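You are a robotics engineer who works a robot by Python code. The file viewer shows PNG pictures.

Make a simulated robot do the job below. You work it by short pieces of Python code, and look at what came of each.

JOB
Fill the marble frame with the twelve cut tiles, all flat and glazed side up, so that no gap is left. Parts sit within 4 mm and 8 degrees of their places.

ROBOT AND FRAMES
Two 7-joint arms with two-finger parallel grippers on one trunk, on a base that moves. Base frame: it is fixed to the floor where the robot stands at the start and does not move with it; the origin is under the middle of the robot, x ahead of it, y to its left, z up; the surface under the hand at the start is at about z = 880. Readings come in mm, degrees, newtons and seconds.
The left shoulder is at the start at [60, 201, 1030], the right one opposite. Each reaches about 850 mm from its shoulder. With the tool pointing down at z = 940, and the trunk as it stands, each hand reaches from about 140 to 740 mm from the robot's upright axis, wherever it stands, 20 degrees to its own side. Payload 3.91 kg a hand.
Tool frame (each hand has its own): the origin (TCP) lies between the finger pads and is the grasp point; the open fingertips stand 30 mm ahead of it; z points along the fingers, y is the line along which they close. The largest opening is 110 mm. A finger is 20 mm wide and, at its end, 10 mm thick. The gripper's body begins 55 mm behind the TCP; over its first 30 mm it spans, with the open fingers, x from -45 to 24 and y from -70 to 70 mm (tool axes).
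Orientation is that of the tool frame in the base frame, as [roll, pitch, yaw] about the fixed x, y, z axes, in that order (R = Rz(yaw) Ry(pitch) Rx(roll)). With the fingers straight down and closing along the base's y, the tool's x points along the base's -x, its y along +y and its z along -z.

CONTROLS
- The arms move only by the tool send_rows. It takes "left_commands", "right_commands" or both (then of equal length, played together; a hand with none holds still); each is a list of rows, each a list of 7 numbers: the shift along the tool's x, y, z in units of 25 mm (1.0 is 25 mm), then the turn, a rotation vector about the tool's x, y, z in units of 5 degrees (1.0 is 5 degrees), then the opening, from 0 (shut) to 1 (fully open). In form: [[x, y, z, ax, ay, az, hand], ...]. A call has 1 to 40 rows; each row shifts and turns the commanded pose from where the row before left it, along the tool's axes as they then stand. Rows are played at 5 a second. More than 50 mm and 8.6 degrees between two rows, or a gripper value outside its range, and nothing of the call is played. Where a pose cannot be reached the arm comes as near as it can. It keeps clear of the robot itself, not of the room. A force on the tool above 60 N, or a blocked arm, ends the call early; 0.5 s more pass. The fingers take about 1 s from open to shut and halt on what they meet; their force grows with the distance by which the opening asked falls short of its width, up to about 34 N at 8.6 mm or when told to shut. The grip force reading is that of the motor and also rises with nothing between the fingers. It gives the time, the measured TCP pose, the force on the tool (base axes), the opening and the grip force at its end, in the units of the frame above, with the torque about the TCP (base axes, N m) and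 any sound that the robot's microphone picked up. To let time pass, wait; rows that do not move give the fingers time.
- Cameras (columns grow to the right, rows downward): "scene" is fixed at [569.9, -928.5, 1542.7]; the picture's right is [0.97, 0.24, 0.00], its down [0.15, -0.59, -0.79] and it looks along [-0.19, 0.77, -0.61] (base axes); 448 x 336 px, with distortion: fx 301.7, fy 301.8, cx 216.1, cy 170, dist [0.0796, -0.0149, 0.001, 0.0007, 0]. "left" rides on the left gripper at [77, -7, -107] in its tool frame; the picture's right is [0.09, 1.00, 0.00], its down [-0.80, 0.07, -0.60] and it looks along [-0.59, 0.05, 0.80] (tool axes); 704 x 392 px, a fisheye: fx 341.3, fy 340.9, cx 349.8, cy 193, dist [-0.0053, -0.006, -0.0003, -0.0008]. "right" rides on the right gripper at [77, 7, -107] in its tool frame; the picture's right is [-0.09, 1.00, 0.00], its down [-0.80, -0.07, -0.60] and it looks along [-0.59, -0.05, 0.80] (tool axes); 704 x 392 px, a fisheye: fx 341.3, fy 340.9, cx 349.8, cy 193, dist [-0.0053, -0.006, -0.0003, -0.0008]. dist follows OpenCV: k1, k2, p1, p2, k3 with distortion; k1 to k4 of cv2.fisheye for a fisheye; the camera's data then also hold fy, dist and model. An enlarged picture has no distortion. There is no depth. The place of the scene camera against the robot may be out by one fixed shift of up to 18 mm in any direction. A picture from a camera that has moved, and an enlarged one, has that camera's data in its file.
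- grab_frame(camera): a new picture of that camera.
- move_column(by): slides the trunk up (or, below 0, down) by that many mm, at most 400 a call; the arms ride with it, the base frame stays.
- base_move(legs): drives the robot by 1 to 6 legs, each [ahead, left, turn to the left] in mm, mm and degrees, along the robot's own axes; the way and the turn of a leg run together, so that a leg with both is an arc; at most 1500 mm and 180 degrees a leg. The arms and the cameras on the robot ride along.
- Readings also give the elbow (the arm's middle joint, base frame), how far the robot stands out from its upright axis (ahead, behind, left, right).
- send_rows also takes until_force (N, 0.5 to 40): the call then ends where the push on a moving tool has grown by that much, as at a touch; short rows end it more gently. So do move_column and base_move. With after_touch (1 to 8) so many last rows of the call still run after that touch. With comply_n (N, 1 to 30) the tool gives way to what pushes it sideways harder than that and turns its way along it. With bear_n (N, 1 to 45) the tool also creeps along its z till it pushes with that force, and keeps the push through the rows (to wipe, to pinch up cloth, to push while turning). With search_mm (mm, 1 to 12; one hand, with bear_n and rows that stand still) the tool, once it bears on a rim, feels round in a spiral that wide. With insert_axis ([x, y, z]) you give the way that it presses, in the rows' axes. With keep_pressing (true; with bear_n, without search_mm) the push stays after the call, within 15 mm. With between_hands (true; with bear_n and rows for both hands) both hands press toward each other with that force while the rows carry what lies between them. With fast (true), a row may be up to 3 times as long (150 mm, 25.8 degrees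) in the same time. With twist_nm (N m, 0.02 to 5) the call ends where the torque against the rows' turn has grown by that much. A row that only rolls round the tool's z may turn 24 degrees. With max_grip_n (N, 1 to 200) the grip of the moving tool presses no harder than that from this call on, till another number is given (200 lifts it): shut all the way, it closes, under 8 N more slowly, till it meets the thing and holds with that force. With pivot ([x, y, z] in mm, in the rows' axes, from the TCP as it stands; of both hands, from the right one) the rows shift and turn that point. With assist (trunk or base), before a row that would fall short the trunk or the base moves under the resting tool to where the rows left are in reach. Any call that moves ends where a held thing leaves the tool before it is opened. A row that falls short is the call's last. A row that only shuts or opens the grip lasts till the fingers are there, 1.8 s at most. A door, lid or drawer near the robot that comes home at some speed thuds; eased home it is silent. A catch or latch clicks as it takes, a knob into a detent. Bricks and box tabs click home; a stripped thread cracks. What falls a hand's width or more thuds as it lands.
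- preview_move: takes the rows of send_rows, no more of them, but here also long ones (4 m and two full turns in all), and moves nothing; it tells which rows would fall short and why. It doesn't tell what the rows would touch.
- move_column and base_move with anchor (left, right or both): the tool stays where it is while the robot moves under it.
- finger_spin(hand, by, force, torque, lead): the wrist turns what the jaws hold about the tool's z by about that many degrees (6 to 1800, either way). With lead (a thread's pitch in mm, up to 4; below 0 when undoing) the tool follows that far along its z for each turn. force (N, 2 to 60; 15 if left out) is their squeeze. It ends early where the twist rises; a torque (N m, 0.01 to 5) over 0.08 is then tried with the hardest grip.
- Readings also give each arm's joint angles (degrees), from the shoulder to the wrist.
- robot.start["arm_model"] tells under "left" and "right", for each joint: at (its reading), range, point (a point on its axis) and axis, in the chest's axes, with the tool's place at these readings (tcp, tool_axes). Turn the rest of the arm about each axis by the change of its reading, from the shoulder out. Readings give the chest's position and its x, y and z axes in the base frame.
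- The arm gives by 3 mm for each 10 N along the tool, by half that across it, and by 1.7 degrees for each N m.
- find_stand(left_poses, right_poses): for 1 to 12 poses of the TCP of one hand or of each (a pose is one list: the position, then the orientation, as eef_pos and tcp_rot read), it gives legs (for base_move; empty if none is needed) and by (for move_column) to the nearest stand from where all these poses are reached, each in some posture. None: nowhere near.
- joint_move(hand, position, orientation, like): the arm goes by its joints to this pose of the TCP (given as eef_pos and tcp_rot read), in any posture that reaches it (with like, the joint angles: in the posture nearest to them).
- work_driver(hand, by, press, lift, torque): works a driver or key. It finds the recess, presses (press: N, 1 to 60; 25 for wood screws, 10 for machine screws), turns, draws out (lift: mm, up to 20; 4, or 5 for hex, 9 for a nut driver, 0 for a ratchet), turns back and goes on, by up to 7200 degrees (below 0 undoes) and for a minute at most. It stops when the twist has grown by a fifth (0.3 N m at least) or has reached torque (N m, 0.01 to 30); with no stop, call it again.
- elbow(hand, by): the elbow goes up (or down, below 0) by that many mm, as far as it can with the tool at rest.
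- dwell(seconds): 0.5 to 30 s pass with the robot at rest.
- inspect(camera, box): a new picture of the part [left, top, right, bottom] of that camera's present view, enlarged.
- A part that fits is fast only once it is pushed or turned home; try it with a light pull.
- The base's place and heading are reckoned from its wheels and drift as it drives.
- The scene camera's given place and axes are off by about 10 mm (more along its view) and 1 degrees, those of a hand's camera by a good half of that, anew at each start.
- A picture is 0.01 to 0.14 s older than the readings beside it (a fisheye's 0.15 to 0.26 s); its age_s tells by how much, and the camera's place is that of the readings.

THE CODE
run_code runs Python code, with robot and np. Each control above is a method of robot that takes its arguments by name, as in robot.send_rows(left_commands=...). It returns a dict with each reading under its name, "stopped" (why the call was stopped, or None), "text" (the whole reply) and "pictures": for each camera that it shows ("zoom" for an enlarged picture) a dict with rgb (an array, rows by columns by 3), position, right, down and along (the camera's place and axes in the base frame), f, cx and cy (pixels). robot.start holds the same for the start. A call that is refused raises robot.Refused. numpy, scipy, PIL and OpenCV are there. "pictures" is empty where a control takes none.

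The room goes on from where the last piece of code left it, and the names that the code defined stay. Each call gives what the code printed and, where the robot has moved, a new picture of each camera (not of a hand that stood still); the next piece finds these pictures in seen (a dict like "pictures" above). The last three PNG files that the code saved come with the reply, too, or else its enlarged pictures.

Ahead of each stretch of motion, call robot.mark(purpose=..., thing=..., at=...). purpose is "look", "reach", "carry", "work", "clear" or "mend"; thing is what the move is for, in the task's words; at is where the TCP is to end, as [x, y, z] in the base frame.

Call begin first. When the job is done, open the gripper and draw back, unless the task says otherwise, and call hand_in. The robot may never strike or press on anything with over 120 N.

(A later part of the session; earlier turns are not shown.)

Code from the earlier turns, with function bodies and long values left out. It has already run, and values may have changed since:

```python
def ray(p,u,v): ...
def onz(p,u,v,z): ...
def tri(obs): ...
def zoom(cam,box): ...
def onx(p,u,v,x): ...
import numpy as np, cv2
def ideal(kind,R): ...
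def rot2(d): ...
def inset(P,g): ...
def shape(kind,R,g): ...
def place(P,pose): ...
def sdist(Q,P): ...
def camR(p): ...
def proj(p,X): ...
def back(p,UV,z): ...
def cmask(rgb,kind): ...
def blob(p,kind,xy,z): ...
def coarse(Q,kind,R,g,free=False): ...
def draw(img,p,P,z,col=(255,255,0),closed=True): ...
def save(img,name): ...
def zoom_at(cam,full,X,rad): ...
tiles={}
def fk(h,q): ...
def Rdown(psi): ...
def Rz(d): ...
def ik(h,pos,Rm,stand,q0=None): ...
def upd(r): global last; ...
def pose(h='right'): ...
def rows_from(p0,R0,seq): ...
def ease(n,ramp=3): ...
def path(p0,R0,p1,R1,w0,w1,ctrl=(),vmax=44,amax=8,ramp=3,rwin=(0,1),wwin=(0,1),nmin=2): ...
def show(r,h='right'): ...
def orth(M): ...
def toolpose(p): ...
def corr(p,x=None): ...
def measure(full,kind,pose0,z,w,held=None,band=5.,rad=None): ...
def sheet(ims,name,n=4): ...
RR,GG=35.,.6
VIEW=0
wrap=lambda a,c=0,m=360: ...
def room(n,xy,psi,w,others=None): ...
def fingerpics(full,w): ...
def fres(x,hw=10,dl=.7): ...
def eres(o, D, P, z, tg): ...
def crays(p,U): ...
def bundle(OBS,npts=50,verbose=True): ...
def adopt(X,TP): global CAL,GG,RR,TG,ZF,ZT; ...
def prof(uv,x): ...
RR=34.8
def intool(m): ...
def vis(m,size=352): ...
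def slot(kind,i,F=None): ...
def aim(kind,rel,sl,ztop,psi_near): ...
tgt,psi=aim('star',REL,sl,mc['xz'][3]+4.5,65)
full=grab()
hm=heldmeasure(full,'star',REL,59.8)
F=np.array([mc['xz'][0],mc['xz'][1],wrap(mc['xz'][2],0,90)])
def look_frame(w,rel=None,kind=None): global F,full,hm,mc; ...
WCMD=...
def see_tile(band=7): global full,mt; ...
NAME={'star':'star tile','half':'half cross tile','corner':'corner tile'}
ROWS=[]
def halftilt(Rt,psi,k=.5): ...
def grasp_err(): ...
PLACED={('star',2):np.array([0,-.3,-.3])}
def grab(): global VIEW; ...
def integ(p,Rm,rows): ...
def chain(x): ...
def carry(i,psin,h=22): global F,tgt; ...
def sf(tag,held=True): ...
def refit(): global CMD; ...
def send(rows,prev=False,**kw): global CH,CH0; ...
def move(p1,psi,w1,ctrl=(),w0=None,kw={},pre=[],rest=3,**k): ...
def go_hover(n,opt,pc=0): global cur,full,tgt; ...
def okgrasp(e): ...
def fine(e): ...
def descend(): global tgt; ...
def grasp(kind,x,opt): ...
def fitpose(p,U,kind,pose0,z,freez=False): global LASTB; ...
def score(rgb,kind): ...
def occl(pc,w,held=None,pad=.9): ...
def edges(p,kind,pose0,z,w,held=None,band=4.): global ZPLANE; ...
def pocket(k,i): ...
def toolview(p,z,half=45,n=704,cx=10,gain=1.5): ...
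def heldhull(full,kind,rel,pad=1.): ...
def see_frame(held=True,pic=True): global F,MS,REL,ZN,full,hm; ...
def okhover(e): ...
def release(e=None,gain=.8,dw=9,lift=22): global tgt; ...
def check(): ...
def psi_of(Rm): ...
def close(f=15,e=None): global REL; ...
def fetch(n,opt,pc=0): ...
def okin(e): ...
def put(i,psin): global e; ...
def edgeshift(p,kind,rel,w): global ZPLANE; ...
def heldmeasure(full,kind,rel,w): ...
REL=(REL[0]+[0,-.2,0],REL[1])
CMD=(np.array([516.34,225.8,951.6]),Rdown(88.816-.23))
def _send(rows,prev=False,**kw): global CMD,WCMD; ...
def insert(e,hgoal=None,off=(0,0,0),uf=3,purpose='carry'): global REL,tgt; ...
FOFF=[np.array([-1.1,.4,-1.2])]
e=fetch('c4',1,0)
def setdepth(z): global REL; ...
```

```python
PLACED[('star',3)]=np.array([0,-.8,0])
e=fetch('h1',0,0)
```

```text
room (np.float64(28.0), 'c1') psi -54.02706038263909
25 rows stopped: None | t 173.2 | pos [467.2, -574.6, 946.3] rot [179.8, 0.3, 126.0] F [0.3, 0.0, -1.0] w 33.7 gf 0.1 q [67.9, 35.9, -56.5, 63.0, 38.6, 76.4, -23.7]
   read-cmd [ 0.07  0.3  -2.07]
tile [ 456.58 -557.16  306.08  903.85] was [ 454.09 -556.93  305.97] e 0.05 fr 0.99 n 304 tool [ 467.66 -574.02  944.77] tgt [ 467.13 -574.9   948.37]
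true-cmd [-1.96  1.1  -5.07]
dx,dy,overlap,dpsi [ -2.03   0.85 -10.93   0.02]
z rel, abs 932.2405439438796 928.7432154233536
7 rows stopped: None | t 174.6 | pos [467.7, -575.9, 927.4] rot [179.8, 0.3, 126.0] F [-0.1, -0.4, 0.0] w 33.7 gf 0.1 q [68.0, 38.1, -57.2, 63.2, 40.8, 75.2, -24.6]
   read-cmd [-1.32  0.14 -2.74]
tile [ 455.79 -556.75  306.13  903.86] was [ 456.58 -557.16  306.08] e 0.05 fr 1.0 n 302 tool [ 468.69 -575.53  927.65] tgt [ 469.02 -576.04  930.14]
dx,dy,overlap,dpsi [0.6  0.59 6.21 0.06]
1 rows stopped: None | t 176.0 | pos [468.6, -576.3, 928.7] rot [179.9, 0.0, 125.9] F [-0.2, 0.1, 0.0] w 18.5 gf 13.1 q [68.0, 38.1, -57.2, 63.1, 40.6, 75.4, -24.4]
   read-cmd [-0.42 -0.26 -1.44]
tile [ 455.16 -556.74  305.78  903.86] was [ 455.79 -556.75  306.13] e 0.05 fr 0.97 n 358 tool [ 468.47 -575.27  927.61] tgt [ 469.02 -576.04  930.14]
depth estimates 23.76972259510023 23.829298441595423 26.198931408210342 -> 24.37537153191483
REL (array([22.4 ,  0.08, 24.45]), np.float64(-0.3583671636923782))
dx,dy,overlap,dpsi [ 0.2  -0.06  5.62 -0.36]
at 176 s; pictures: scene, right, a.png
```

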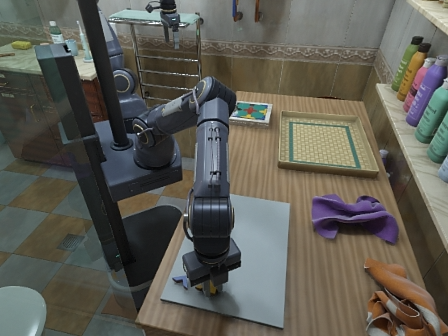

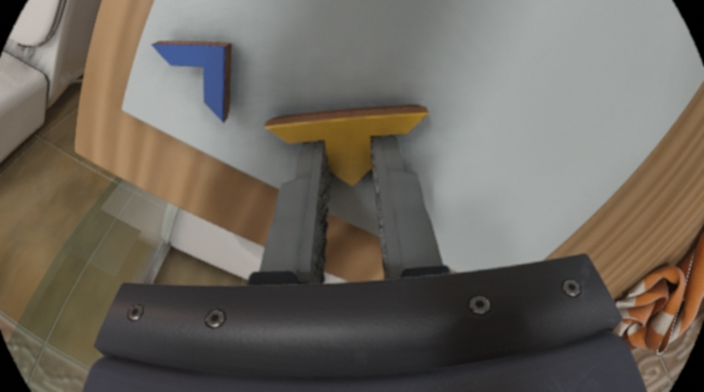

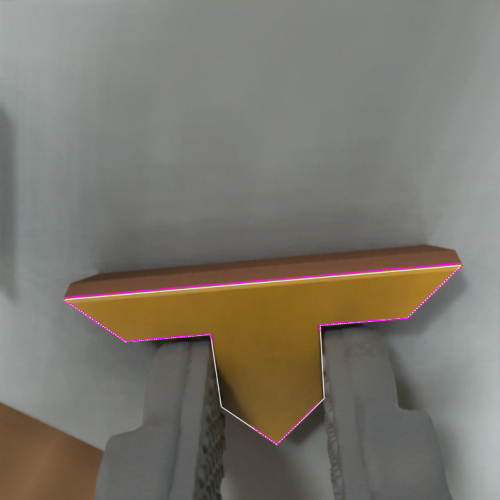

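```python
setdepth(23.9);c0=CMD[0].copy();res=refit();print(res[:,:3]);FOFF=[np.array([0,.4,0])];ZTC=[903.4,903.6]
put(0,-2)
```

```text
(array([22.64,  0.1 , 23.98]), np.float64(-0.3601293718419356))
cmd refit by [ 0.12  0.26 -1.04]
[[ 0.08  0.83  1.92]
 [ 0.57 -0.67 -1.88]
 [-1.08  0.02 -1.48]
 [-1.42  0.07 -1.14]
 [-1.22  0.07 -1.64]
 [ 2.06 -0.59 -0.34]
 [ 0.18 -0.57  0.15]
 [-1.    0.18  1.55]
 [-0.04 -0.04  1.02]
 [ 1.43  0.11  1.7 ]
 [ 0.53  0.51  0.4 ]]
psi -1.3598706281580633
27 rows stopped: None | t 182.3 | pos [408.3, 276.0, 961.7] rot [-179.8, 0.0, 178.6] F [0.0, -0.8, -1.4] w 18.4 gf 12.7 q [-23.3, 40.4, 1.5, 85.3, -21.3, 64.6, 76.1]
   read-cmd [ 1.57 -1.84 -0.48]
edge shift at grasp (array([-0.15, -0.  ]), np.float32(0.67538375), np.float32(0.1859406)) now (array([-0.15, -0.  ]), np.float32(0.7414777), np.float32(0.17711508))
held (array([22.64,  0.1 , 23.98]), np.float64(-0.3601293718419356)) dzfree 0 e 0.0 fr 1.0 0
tool [409.26 277.18 960.45] tgt [406.73 277.84 962.18] F [453.51 277.77  -1.7 ] Z 914.38 rms 0.17
   ('cross', 0) len 66 e 0.08 moved [-0.07  0.09 -0.05]
   ('star', 0) len 90 e 0.13 moved [-0.33  0.05  0.35]
   ('star', 1) len 56 e 0.07 moved [-0.06  0.25 -0.63]
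   ('star', 2) len 82 e 0.15 moved [ 0.15 -0.03  0.24]
   ('star', 3) len 109 e 0.03 moved [-0.08 -0.1  -0.18]
ERR x,y,th,h [ 2.14 -1.78  0.11 22.17]
true-cmd [ 2.22 -1.63 -0.9 ]
9 rows stopped: None | t 184.2 | pos [407.9, 278.0, 945.9] rot [-179.8, 0.0, 178.6] F [0.5, 0.4, -0.4] w 18.4 gf 13.5 q [-23.2, 41.8, 1.2, 86.2, -21.6, 62.4, 76.5]
   read-cmd [ 2.09 -0.48 -0.83]
edge shift at grasp (array([-0.15, -0.  ]), np.float32(0.67538375), np.float32(0.1859406)) now (array([-0.15, -0.  ]), np.float32(0.7795795), np.float32(0.22965908))
held (array([22.64,  0.1 , 23.98]), np.float64(-0.3601293718419356)) dzfree 0 e 0.0 fr 1.0 0
tool [407.25 279.18 945.89] tgt [405.81 278.48 946.73] F [452.49 278.45  -1.68] Z 915.58 rms 0.16
   ('cross', 0) len 76 e 0.13 moved [ 0.01  0.13 -0.14]
   ('star', 0) len 114 e 0.12 moved [-0.08 -0.01  0.32]
   ('star', 3) len 105 e 0.06 moved [-0.08 -0.07 -0.36]
ERR x,y,th,h [ 1.13 -0.43 -0.01  6.42]
true-cmd [ 2.15 -0.95 -1.23]
8 rows stopped: None | t 186.3 | pos [405.9, 278.5, 968.5] rot [-179.8, -0.1, 178.6] F [-0.2, 0.0, 0.4] w 26.2 gf 0.0 q [-23.9, 40.0, 1.6, 84.6, -20.9, 65.8, 76.1]
   read-cmd [ 0.99 -0.33 -0.23]
tool [405.6  278.45 968.21] tgt [404.91 278.83 968.73] F [452.46 277.28  -1.66] Z 915.01 rms 0.19
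   ('cross', 0) len 134 e 0.09 moved [-0.19  0.14 -0.06]
   ('star', 0) len 160 e 0.17 moved [ 0.18 -0.13  0.16]
   ('star', 1) len 58 e 0.08 moved [-0.28  0.29 -0.53]
   ('star', 2) len 54 e 0.13 moved [-0.21  0.03  0.82]
   ('star', 3) len 163 e 0.07 moved [-0.06  0.04 -0.27]
true-cmd [ 1.43 -0.85 -0.33]
SEATED? off [ 0.52 -1.01 -0.04] own z 0.81 e 0.07 fr 0.99
at 186 s; pictures: scene, right, a.png, b.png
```

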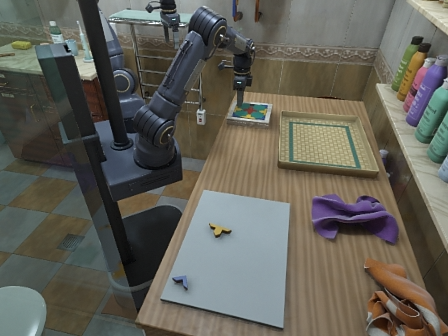

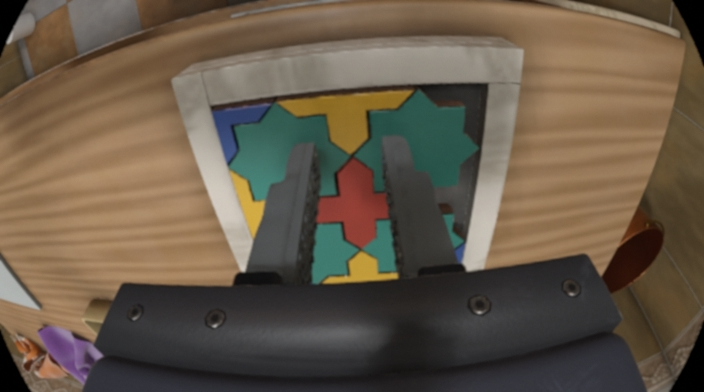

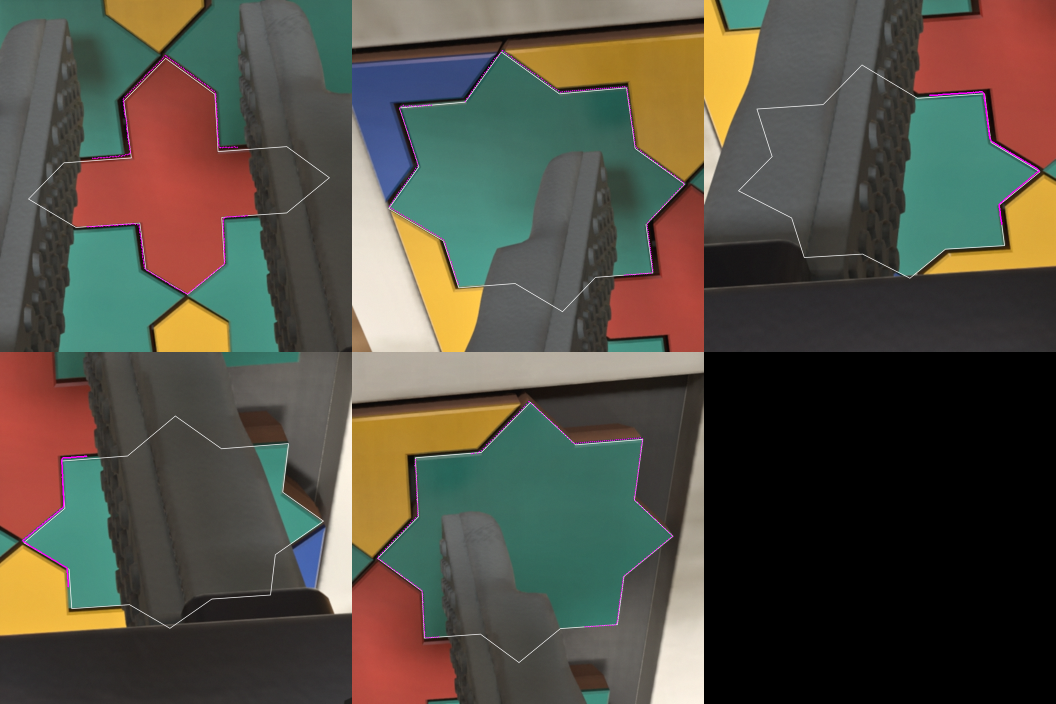

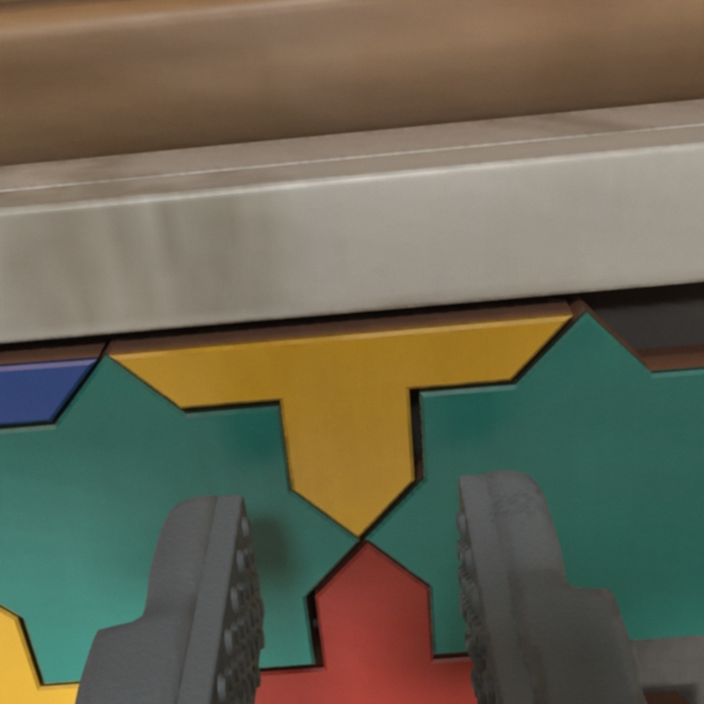

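```python
xy,psi=grasp('half',tiles['h2'][1],0);psi=wrap(psi);g2,_=grasp('half',slot('half',3),0)
seq=[(np.array([430,-50,1000.]),Rdown(-50),33),(np.r_[xy,928],Rdown(psi),33),(np.r_[xy,1000],Rdown(psi),0),(np.r_[g2,1000],Rdown(-93),0),(np.r_[g2,946],Rdown(-94),0)]
t=robot.preview_move(right_commands=rows_from(*CMD,seq))['text'];print(t)
if 'every row is in reach' in t: e=fetch('h2',0)
```

```text
every row is in reach
room (np.float64(134.3), 'c1') psi -100.94433442052258
23 rows stopped: None | t 191.8 | pos [446.9, -415.9, 949.1] rot [-179.7, -0.1, 79.2] F [0.5, 0.6, 0.1] w 33.2 gf 0.1 q [26.2, 14.6, -71.2, 98.8, 18.1, 57.3, 38.4]
   read-cmd [ 1.37 -0.62  0.73]
tile [ 451.69 -391.53  258.98  903.77] was [ 449.74 -393.48  259.06] e 0.1 fr 0.99 n 304 tool [ 447.68 -414.16  949.38] tgt [ 445.53 -415.28  948.37]
true-cmd [ 0.2  -0.83 -0.39]
dx,dy,overlap,dpsi [  0.58  -0.14 -15.61  -0.2 ]
z rel, abs 927.5571545453824 928.3
7 rows stopped: None | t 193.2 | pos [445.0, -416.0, 928.8] rot [-179.6, -0.2, 78.7] F [-0.1, -0.7, 0.5] w 33.2 gf 0.1 q [29.9, 17.2, -68.6, 100.3, 21.5, 54.7, 36.0]
   read-cmd [-0.5  -1.31  0.8 ]
tile [ 452.42 -392.    258.95  903.68] was [ 451.69 -391.53  258.98] e 0.06 fr 0.94 n 333 tool [ 446.34 -414.45  928.25] tgt [ 445.5  -414.69  928.  ]
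dx,dy,overlap,dpsi [0.89 1.8  5.43 0.19]
1 rows stopped: None | t 194.6 | pos [445.0, -417.7, 929.3] rot [-179.7, -0.1, 78.7] F [-0.2, -0.8, 1.1] w 18.3 gf 12.5 q [30.2, 17.1, -68.5, 100.2, 21.6, 54.8, 35.8]
   read-cmd [-0.5  -3.01  1.3 ]
tile [ 450.78 -391.71  258.22  904.  ] was [ 452.42 -392.    258.95] e 0.03 fr 0.98 n 325 tool [ 446.17 -414.88  928.6 ] tgt [ 445.5  -414.69  928.  ]
depth estimates 24.674773051663927 24.72500730479788 24.50286181815295 -> 24.652603371812198
REL (array([23.47,  0.12, 24.78]), np.float64(-0.5131722747776166))
dx,dy,overlap,dpsi [ 1.27 -0.08  5.34 -0.51]
at 195 s; pictures: scene, right, a.png
```

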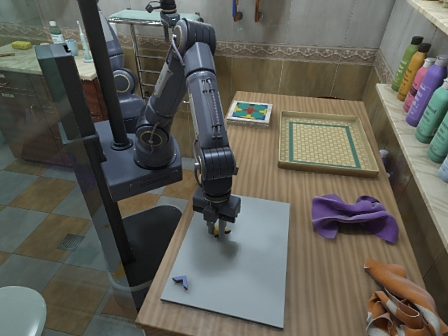

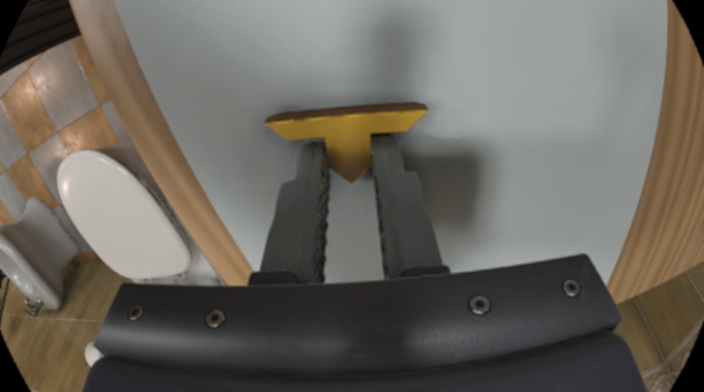

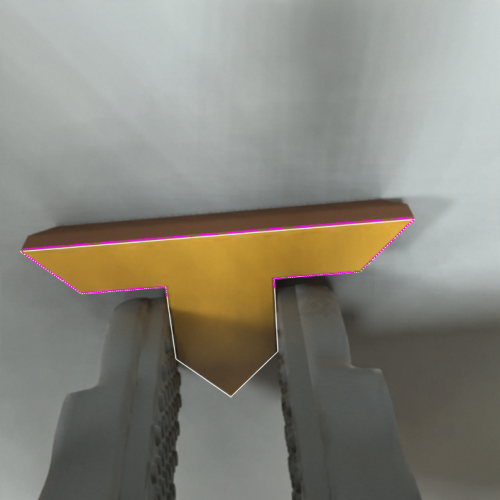

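```python
FOFF=[np.array([1.,-1.3,-.8])]
put(3,-92)
```

```text
psi -91.20682772522241
24 rows stopped: None | t 200.1 | pos [458.2, 322.7, 963.9] rot [-179.9, -0.1, 88.4] F [-0.9, -0.4, -0.8] w 18.3 gf 12.9 q [-24.1, 49.8, -3.8, 67.6, -16.5, 70.9, 158.7]
   read-cmd [ 4.54 -1.05  0.12]
edge shift at grasp (array([-0.  ,  0.15]), np.float32(0.7318745), np.float32(0.15277754)) now (array([0.15, 0.15]), np.float32(0.72660947), np.float32(0.15040597))
held (array([23.47,  0.12, 24.78]), np.float64(-0.5131722747776166)) dzfree 0 e 0.15 fr 1.0 0
tool [457.44 323.5  963.23] tgt [453.66 323.75 963.78] F [455.54 277.56  -1.89] Z 915.96 rms 0.22
   ('cross', 0) len 80 e 0.09 moved [-0.04  0.53  0.06]
   ('star', 0) len 54 e 0.06 moved [ 0.44 -0.11 -0.28]
   ('star', 1) len 92 e 0.12 moved [ 0.07 -0.02 -0.16]
   ('star', 2) len 87 e 0.1 moved [ 0.06  0.07 -0.17]
   ('star', 3) len 104 e 0.08 moved [0.04 0.19 0.24]
ERR x,y,th,h [ 0.48  0.74 -0.13 22.59]
true-cmd [ 1.44 -1.01 -1.31]
9 rows stopped: None | t 202.1 | pos [455.1, 322.3, 947.0] rot [-179.9, -0.1, 88.4] F [-0.3, 0.2, -0.5] w 18.3 gf 13.3 q [-23.8, 50.6, -4.1, 69.1, -16.6, 68.4, 158.9]
   read-cmd [ 1.66 -0.87 -0.33]
edge shift at grasp (array([-0.  ,  0.15]), np.float32(0.7318745), np.float32(0.15277754)) now (array([-0., -0.]), np.float32(0.7628743), np.float32(0.16780275))
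held (array([23.47,  0.12, 24.78]), np.float64(-0.5131722747776166)) dzfree 0 e 0.15 fr 1.0 0
tool [457.48 324.51 947.16] tgt [453.44 323.17 947.33] F [455.61 279.96  -2.05] Z 915.51 rms 0.22
   ('cross', 0) len 82 e 0.1 moved [-0.03 -0.99  0.18]
   ('star', 1) len 49 e 0.08 moved [ 0.08 -0.17  0.09]
   ('star', 2) len 100 e 0.12 moved [0.18 0.04 0.01]
   ('star', 3) len 99 e 0.07 moved [0.13 0.15 0.39]
ERR x,y,th,h [ 0.27 -0.65 -0.09  6.96]
true-cmd [ 1.63 -1.82 -0.49]
6 rows stopped: None | t 203.9 | pos [455.0, 322.6, 968.7] rot [-179.9, 0.0, 88.7] F [0.1, 0.6, 0.6] w 27.6 gf 0.1 q [-23.6, 49.3, -2.5, 67.3, -17.5, 71.9, 159.1]
   read-cmd [ 1.56 -0.57 -0.63]
tool [455.25 324.67 969.25] tgt [453.44 323.17 969.33] F [453.48 279.84  -1.89] Z 915.48 rms 0.23
   ('cross', 0) len 134 e 0.17 moved [-0.18  0.15 -0.03]
   ('star', 0) len 61 e 0.07 moved [ 0.54 -0.16  0.01]
   ('star', 1) len 58 e 0.07 moved [-0.22  0.26  0.21]
   ('star', 2) len 165 e 0.18 moved [ 0.18 -0.08  0.35]
   ('star', 3) len 167 e 0.12 moved [-0.13  0.11 -0.2 ]
true-cmd [ 1.54 -1.54 -0.36]
SEATED? off [-0.07 -1.33  0.64] own z 0.5 e 0.09 fr 1.0
at 204 s; pictures: scene, right, a.png, b.png
```

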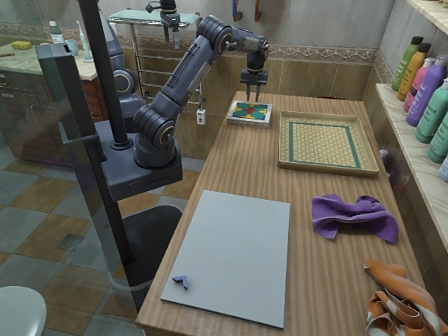

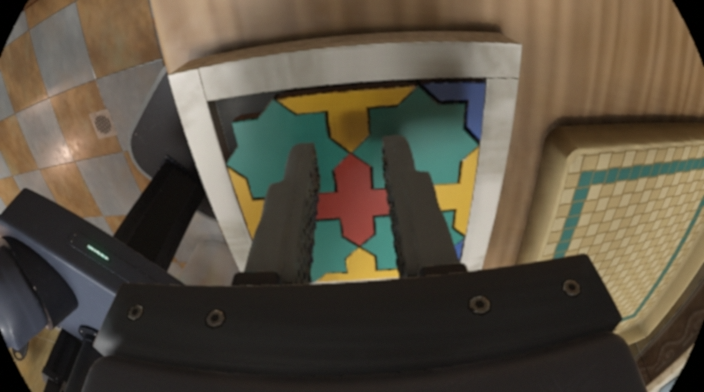

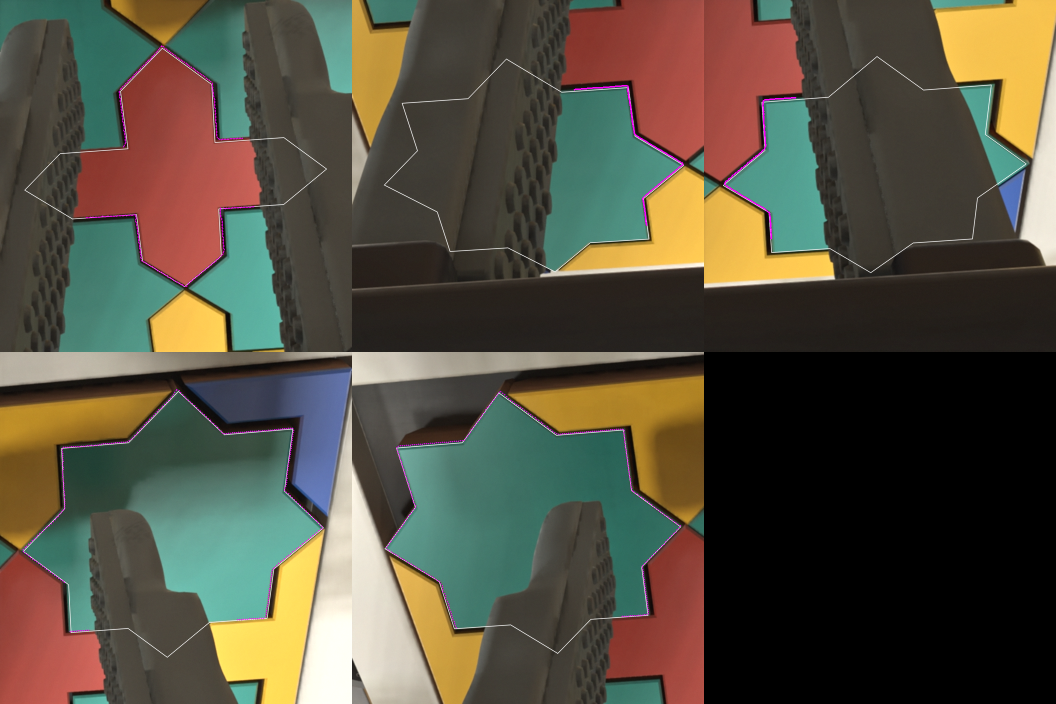

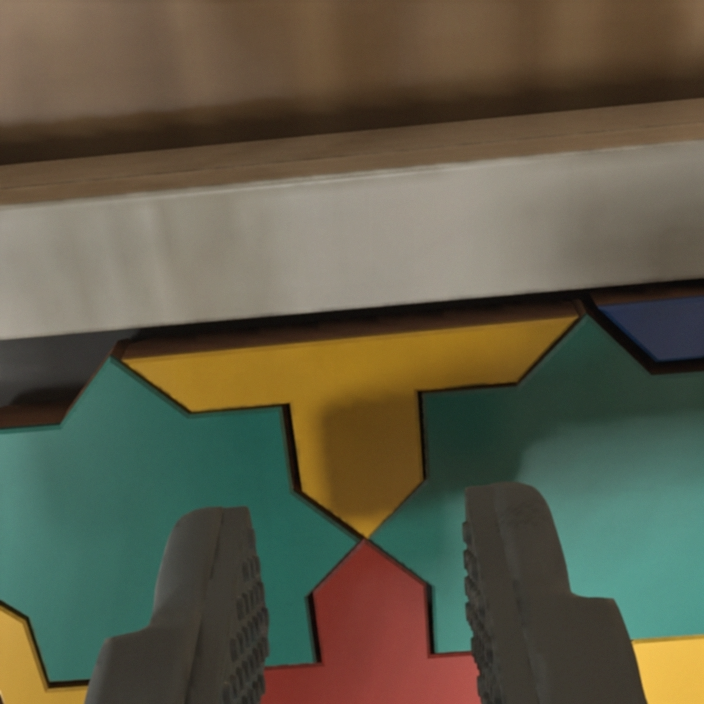

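```python
e=fetch('c1',1,0)
```

```text
27 rows stopped: None | t 210.0 | pos [399.1, -577.0, 948.8] rot [-179.8, 0.0, 110.8] F [0.0, 0.0, -0.9] w 24.4 gf 0.0 q [-33.7, -40.3, -103.0, 72.4, -43.8, 75.8, 31.5]
   read-cmd [-4.79 -1.85  0.43]
tile [ 402.18 -552.9   200.86  903.23] was [ 400.71 -552.6   200.85] e 0.08 fr 1.0 n 373 tool [ 400.37 -575.8   947.71] tgt [ 403.89 -575.15  948.37]
true-cmd [-4.98 -0.35 -1.52]
dx,dy,overlap,dpsi [ -1.6    4.85 -14.47   0.18]
z rel, abs 928.7021018930692 928.2343238799739
7 rows stopped: None | t 211.5 | pos [408.0, -576.0, 930.0] rot [-179.8, 0.0, 110.8] F [-0.9, 0.7, 0.9] w 24.4 gf 0.1 q [-36.2, -41.9, -104.7, 72.7, -45.3, 74.0, 33.0]
   read-cmd [-0.99 -1.09  1.58]
tile [ 402.76 -553.04  201.1   903.05] was [ 402.18 -552.9   200.86] e 0.07 fr 1.0 n 369 tool [ 408.35 -574.25  928.67] tgt [ 408.99 -574.91  928.42]
dx,dy,overlap,dpsi [-0.52 -2.57  4.37  0.34]
2 rows stopped: None | t 213.0 | pos [405.0, -577.6, 928.9] rot [-179.9, -0.2, 111.3] F [0.9, 0.8, -0.4] w 8.1 gf 22.0 q [-36.2, -42.1, -104.7, 72.2, -45.4, 74.4, 32.0]
   read-cmd [-1.78 -1.28  1.31]
tile [ 402.71 -554.16  201.22  904.45] was [ 402.76 -553.04  201.1 ] e 0.05 fr 0.97 n 416 tool [ 406.2  -577.38  929.31] tgt [ 408.99 -574.91  928.42]
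depth estimates 24.880622139354095 25.00017894213293 24.155348753528642 -> 24.751988111811947
REL (array([22.8 ,  5.18, 24.89]), np.float64(-90.0758843396651))
dx,dy,overlap,dpsi [ 0.6   0.09  5.24 -0.08]
at 213 s; pictures: scene, right, a.png
```

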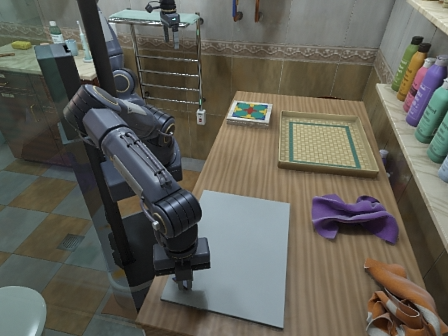

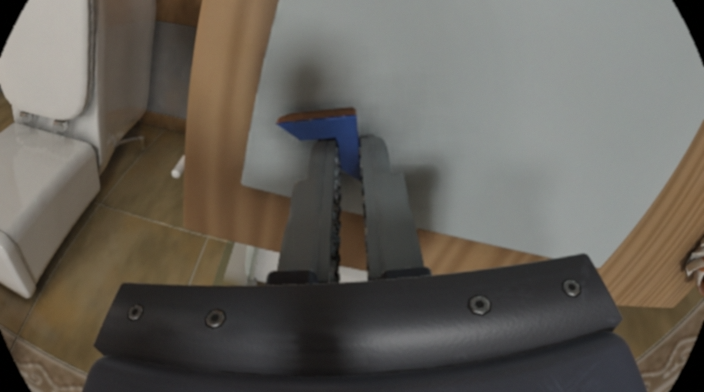

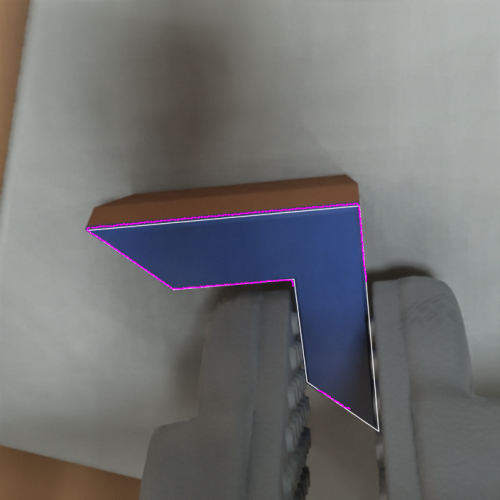

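```python
FOFF=[np.array([1.8,-1.2,-.8])]
e=carry(3,-2,23)
```

```text
psi -1.6441156603349327
28 rows stopped: None | t 219.5 | pos [410.1, 342.2, 963.2] rot [-179.9, 0.1, 178.0] F [-0.3, 0.2, -0.3] w 7.8 gf 21.0 q [-25.5, 50.4, 3.2, 69.5, -21.4, 71.1, 77.9]
   read-cmd [ 3.09 -1.15 -0.69]
edge shift at grasp (array([-0., -0.]), np.float32(0.79127014), np.float32(0.16764508)) now (array([-0., -0.]), np.float32(0.72705996), np.float32(0.1937013))
held (array([22.8 ,  5.18, 24.89]), np.float64(-90.0758843396651)) dzfree 0 e 0.0 fr 1.0 0
tool [410.26 342.32 963.75] tgt [407.01 343.35 963.89] F [454.54 277.35  -1.66] Z 915.75 rms 0.2
   ('cross', 0) len 163 e 0.12 moved [-0.15  0.12  0.08]
   ('star', 0) len 202 e 0.16 moved [ 0.06 -0.15 -0.05]
   ('star', 1) len 146 e 0.08 moved [-0.03 -0.04 -0.28]
   ('star', 2) len 54 e 0.08 moved [ 0.26 -0.13 -0.34]
   ('star', 3) len 102 e 0.11 moved [-0.05  0.23  0.08]
ERR x,y,th,h [ 0.06  0.08 -0.33 23.17]
true-cmd [ 1.91 -1.57 -0.69]
at 219 s; pictures: scene, right, a.png
```

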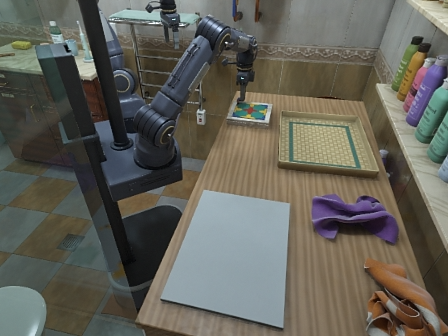

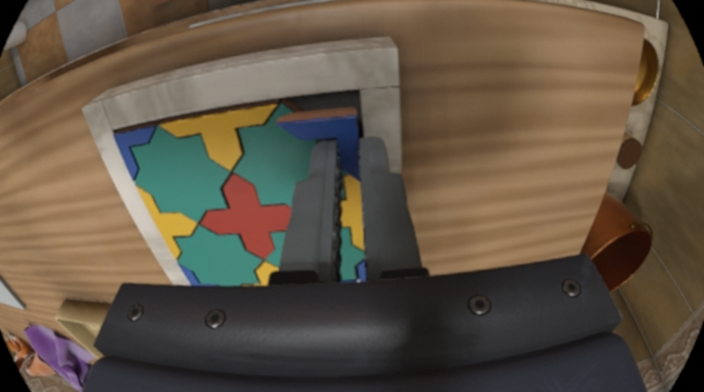

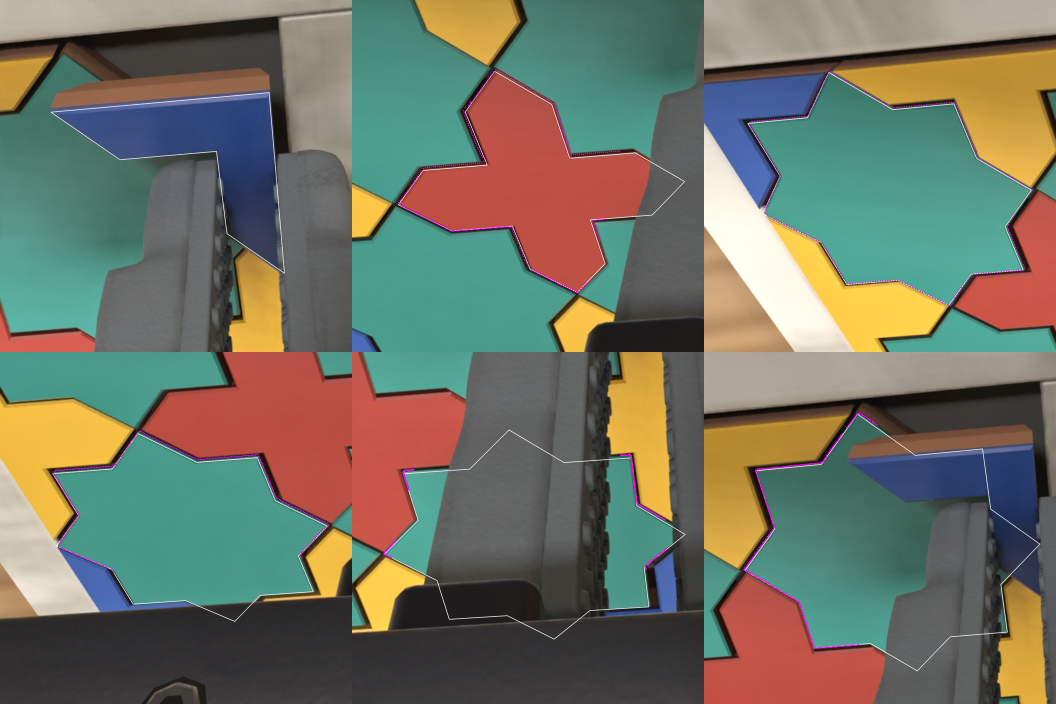

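```python
if okhover(e):
    e=insert(e)
    if okin(e): release(e)
```

```text
10 rows stopped: None | t 221.6 | pos [409.3, 343.6, 947.1] rot [-179.9, 0.0, 178.5] F [-1.0, -0.6, 0.1] w 7.8 gf 21.8 q [-25.1, 51.5, 3.0, 70.6, -21.6, 68.9, 77.7]
   read-cmd [2.31 0.51 0.01]
edge shift at grasp (array([-0., -0.]), np.float32(0.79127014), np.float32(0.16764508)) now (array([-0., -0.]), np.float32(0.73102397), np.float32(0.24460553))
held (array([22.8 ,  5.18, 24.89]), np.float64(-90.0758843396651)) dzfree 0 e 0.0 fr 1.0 0
tool [409.17 343.85 946.99] tgt [406.99 343.09 947.09] F [453.11 278.67  -1.57] Z 914.73 rms 0.2
   ('cross', 0) len 162 e 0.1 moved [-0.12  0.07  0.01]
   ('star', 0) len 209 e 0.18 moved [ 0.05 -0.1  -0.13]
   ('star', 1) len 97 e 0.09 moved [ 0.   -0.16 -0.48]
   ('star', 3) len 99 e 0.11 moved [-0.04  0.25  0.05]
ERR x,y,th,h [0.56 0.28 0.03 7.41]
true-cmd [ 2.28 -1.11  0.37]
8 rows stopped: None | t 223.7 | pos [407.1, 342.3, 967.4] rot [-179.8, 0.0, 178.5] F [0.2, -0.1, 0.3] w 17.0 gf 0.0 q [-25.8, 50.2, 3.1, 69.1, -21.2, 71.7, 77.3]
   read-cmd [ 0.56 -0.57 -0.59]
tool [407.83 342.75 967.25] tgt [406.54 342.87 967.99] F [452.19 277.8   -1.7 ] Z 915.45 rms 0.21
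   ('cross', 0) len 138 e 0.12 moved [-0.19  0.09  0.04]
   ('star', 0) len 201 e 0.16 moved [ 0.08 -0.19 -0.  ]
   ('star', 1) len 126 e 0.08 moved [-0.02  0.06 -0.15]
   ('star', 2) len 63 e 0.1 moved [ 0.19 -0.16 -0.34]
   ('star', 3) len 170 e 0.12 moved [-0.08  0.1  -0.06]
true-cmd [ 2.29 -1.12 -0.99]
SEATED? off [ 0.81 -1.17 -0.24] own z 2.77 e 0.1 fr 0.86
at 224 s; pictures: scene, right, a.png, b.png
```

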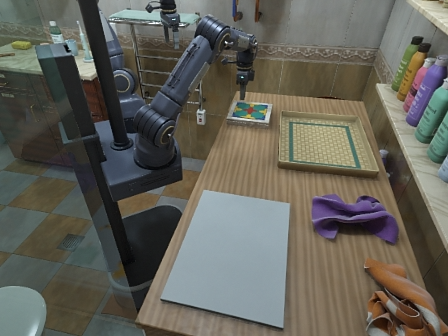

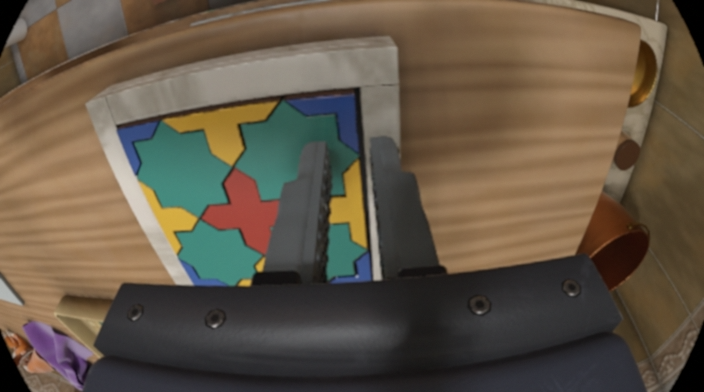

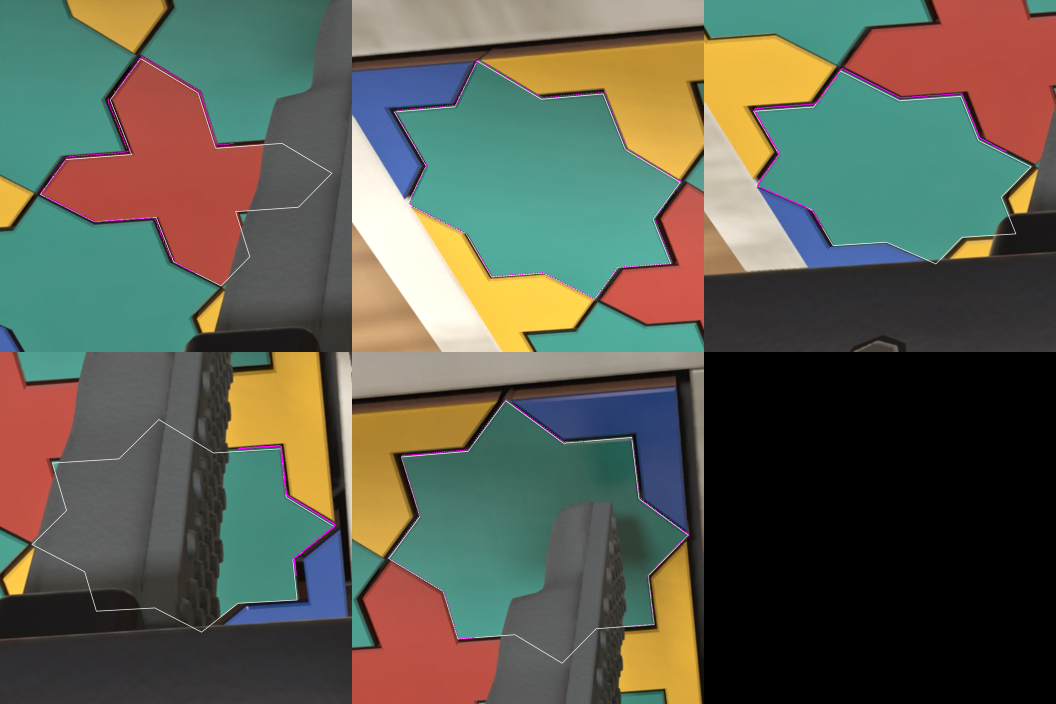

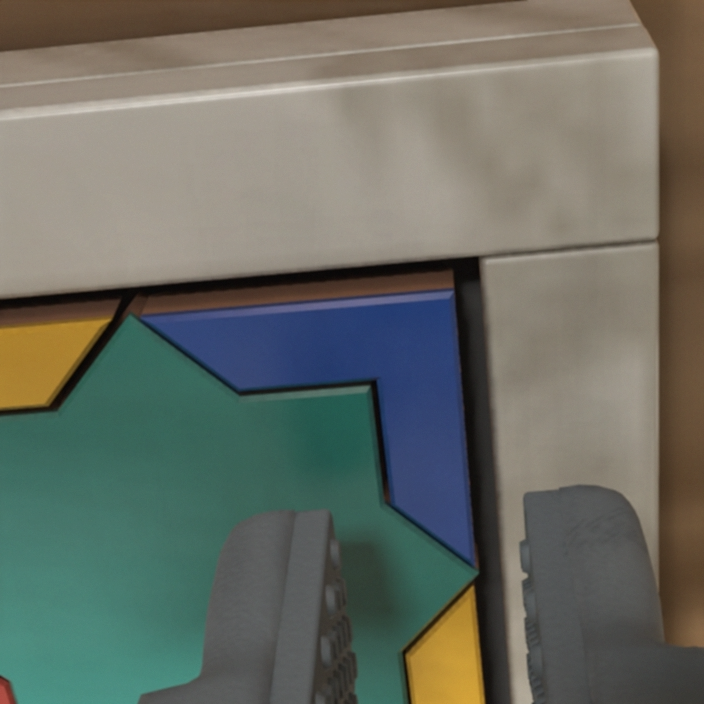

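```python
tgt=np.array([395,277,1110.])
robot.mark(purpose='clear',thing='marble frame',at=tgt)
move(tgt,-2,110,ctrl=[CMD[0]+[0,0,50]],wwin=(.1,.9))
sf('final',False)
for k in('star','half','corner'):
    for i in range(4):
        sl=slot(k,i,F);m=measure(full,k,sl,ZN,110,band=4);cen=shape(k,RR,GG).mean(0)[None]
        d=(place(cen,m['x'])-place(cen,sl))[0];print(k,i,'off',d,'|d|',round(np.linalg.norm(d),2),'turn',round(wrap(m['x'][2]-sl[2]),2),'e',round(m['e'],2))
p=zoom_at('right',corr(full),[*F[:2],ZN],105);save(p['rgb'],'a.png')
fl=robot.grab_frame(camera='left')['pictures']['left'];p=zoom_at('left',fl,[*F[:2],ZN],95);save(p['rgb'],'b.png')
p=zoom('scene',[220,90,280,135]);save(cv2.resize(p['rgb'],None,fx=2,fy=2,interpolation=cv2.INTER_CUBIC),'c.png')
```

```text
9 rows stopped: None | t 225.6 | pos [397.3, 275.0, 1111.1] rot [-179.8, -0.4, 178.2] F [1.0, -0.4, -0.4] w 110.0 gf 0.1 q [-28.7, 33.6, 3.5, 69.1, -18.6, 88.7, 75.3]
   read-cmd [ 2.3 -2.   1.1]
tool [ 396.98  276.26 1110.21] tgt [ 395.  277. 1110.] F [453.29 277.9   -1.72] Z 917.06 rms 0.2
   ('cross', 0) len 230 e 0.07 moved [-0.08  0.18  0.01]
   ('star', 0) len 216 e 0.11 moved [ 0.19 -0.16  0.06]
   ('star', 1) len 221 e 0.08 moved [-0.13  0.14 -0.12]
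   ('star', 2) len 214 e 0.11 moved [ 0.02 -0.1  -0.04]
   ('star', 3) len 194 e 0.12 moved [ 0.02  0.02 -0.2 ]
true-cmd [ 1.9  -1.84 -1.65]
star 0 off [0.25 0.01] |d| 0.25 turn 0.09 e 0.11
star 1 off [-0.38  0.28] |d| 0.47 turn 0.18 e 0.08
star 2 off [-0.24 -0.64] |d| 0.69 turn -0.32 e 0.11
star 3 off [-0.02 -0.81] |d| 0.81 turn -0.16 e 0.11
half 0 off [ 0.63 -1.06] |d| 1.23 turn -0.01 e 0.06
half 1 off [-0.41  0.52] |d| 0.66 turn 0.06 e 0.04
half 2 off [-0.    0.39] |d| 0.39 turn 0.11 e 0.09
half 3 off [ 0.41 -1.41] |d| 1.47 turn 0.44 e 0.04
corner 0 off [0.87 0.19] |d| 0.89 turn -0.61 e 0.03
corner 1 off [-1.2  0.4] |d| 1.27 turn 0.22 e 0.13
corner 2 off [-0.19  0.16] |d| 0.25 turn 0.51 e 0.07
corner 3 off [ 0.86 -1.29] |d| 1.56 turn -0.19 e 0.03
at 226 s; pictures: scene, right, a.png, b.png, c.png
```

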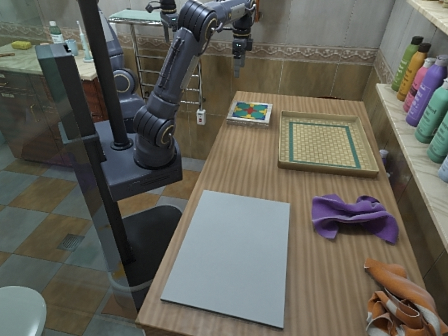

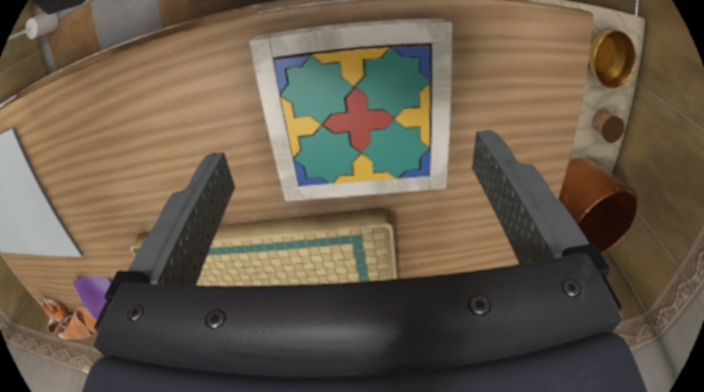

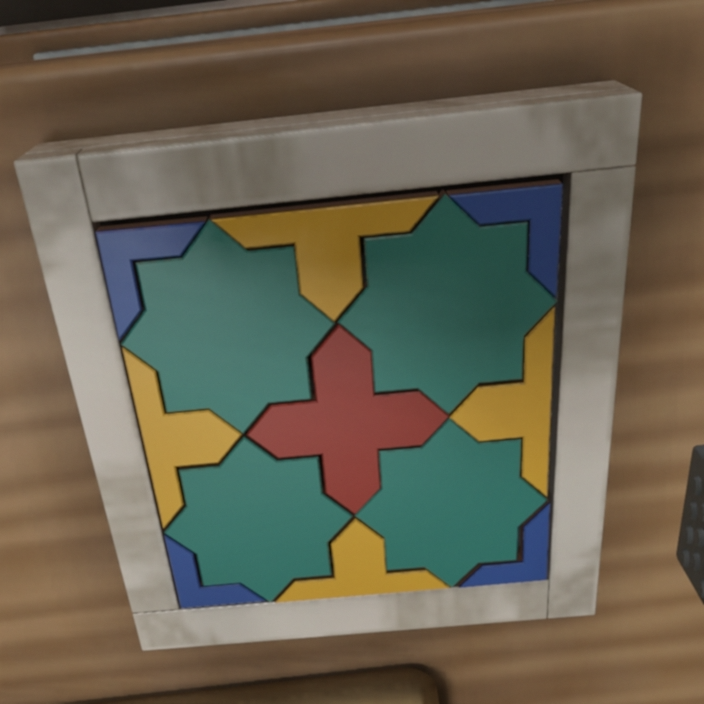

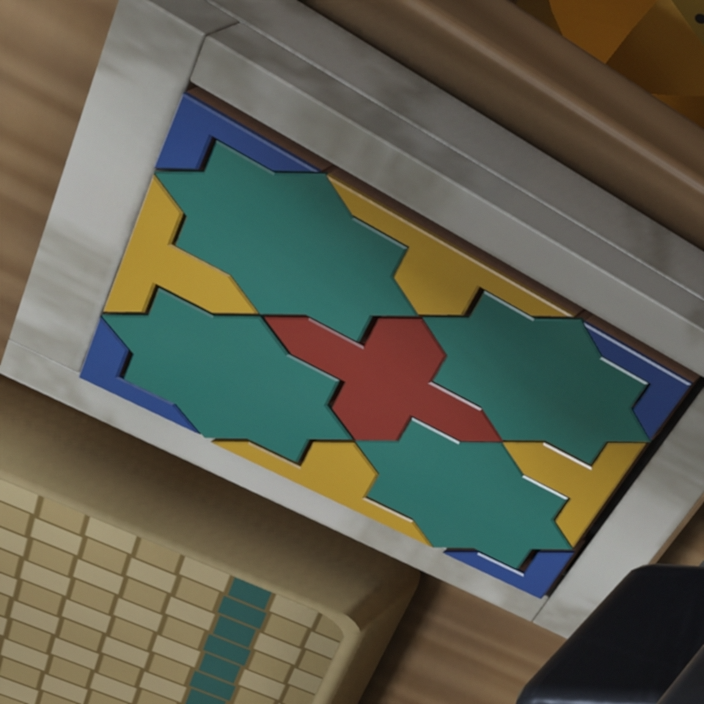

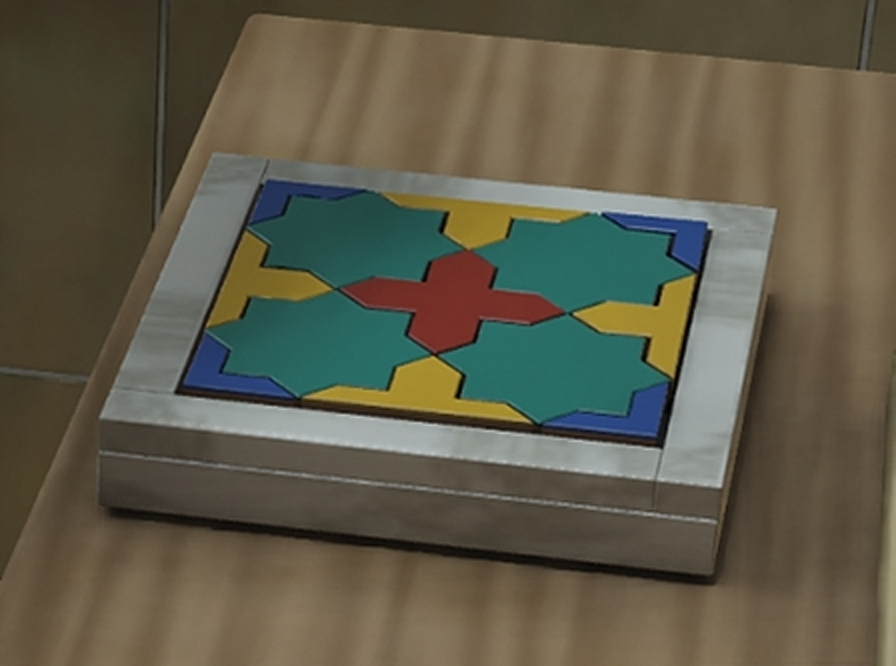

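Request:
hand_in()

```text
Handed in.
```

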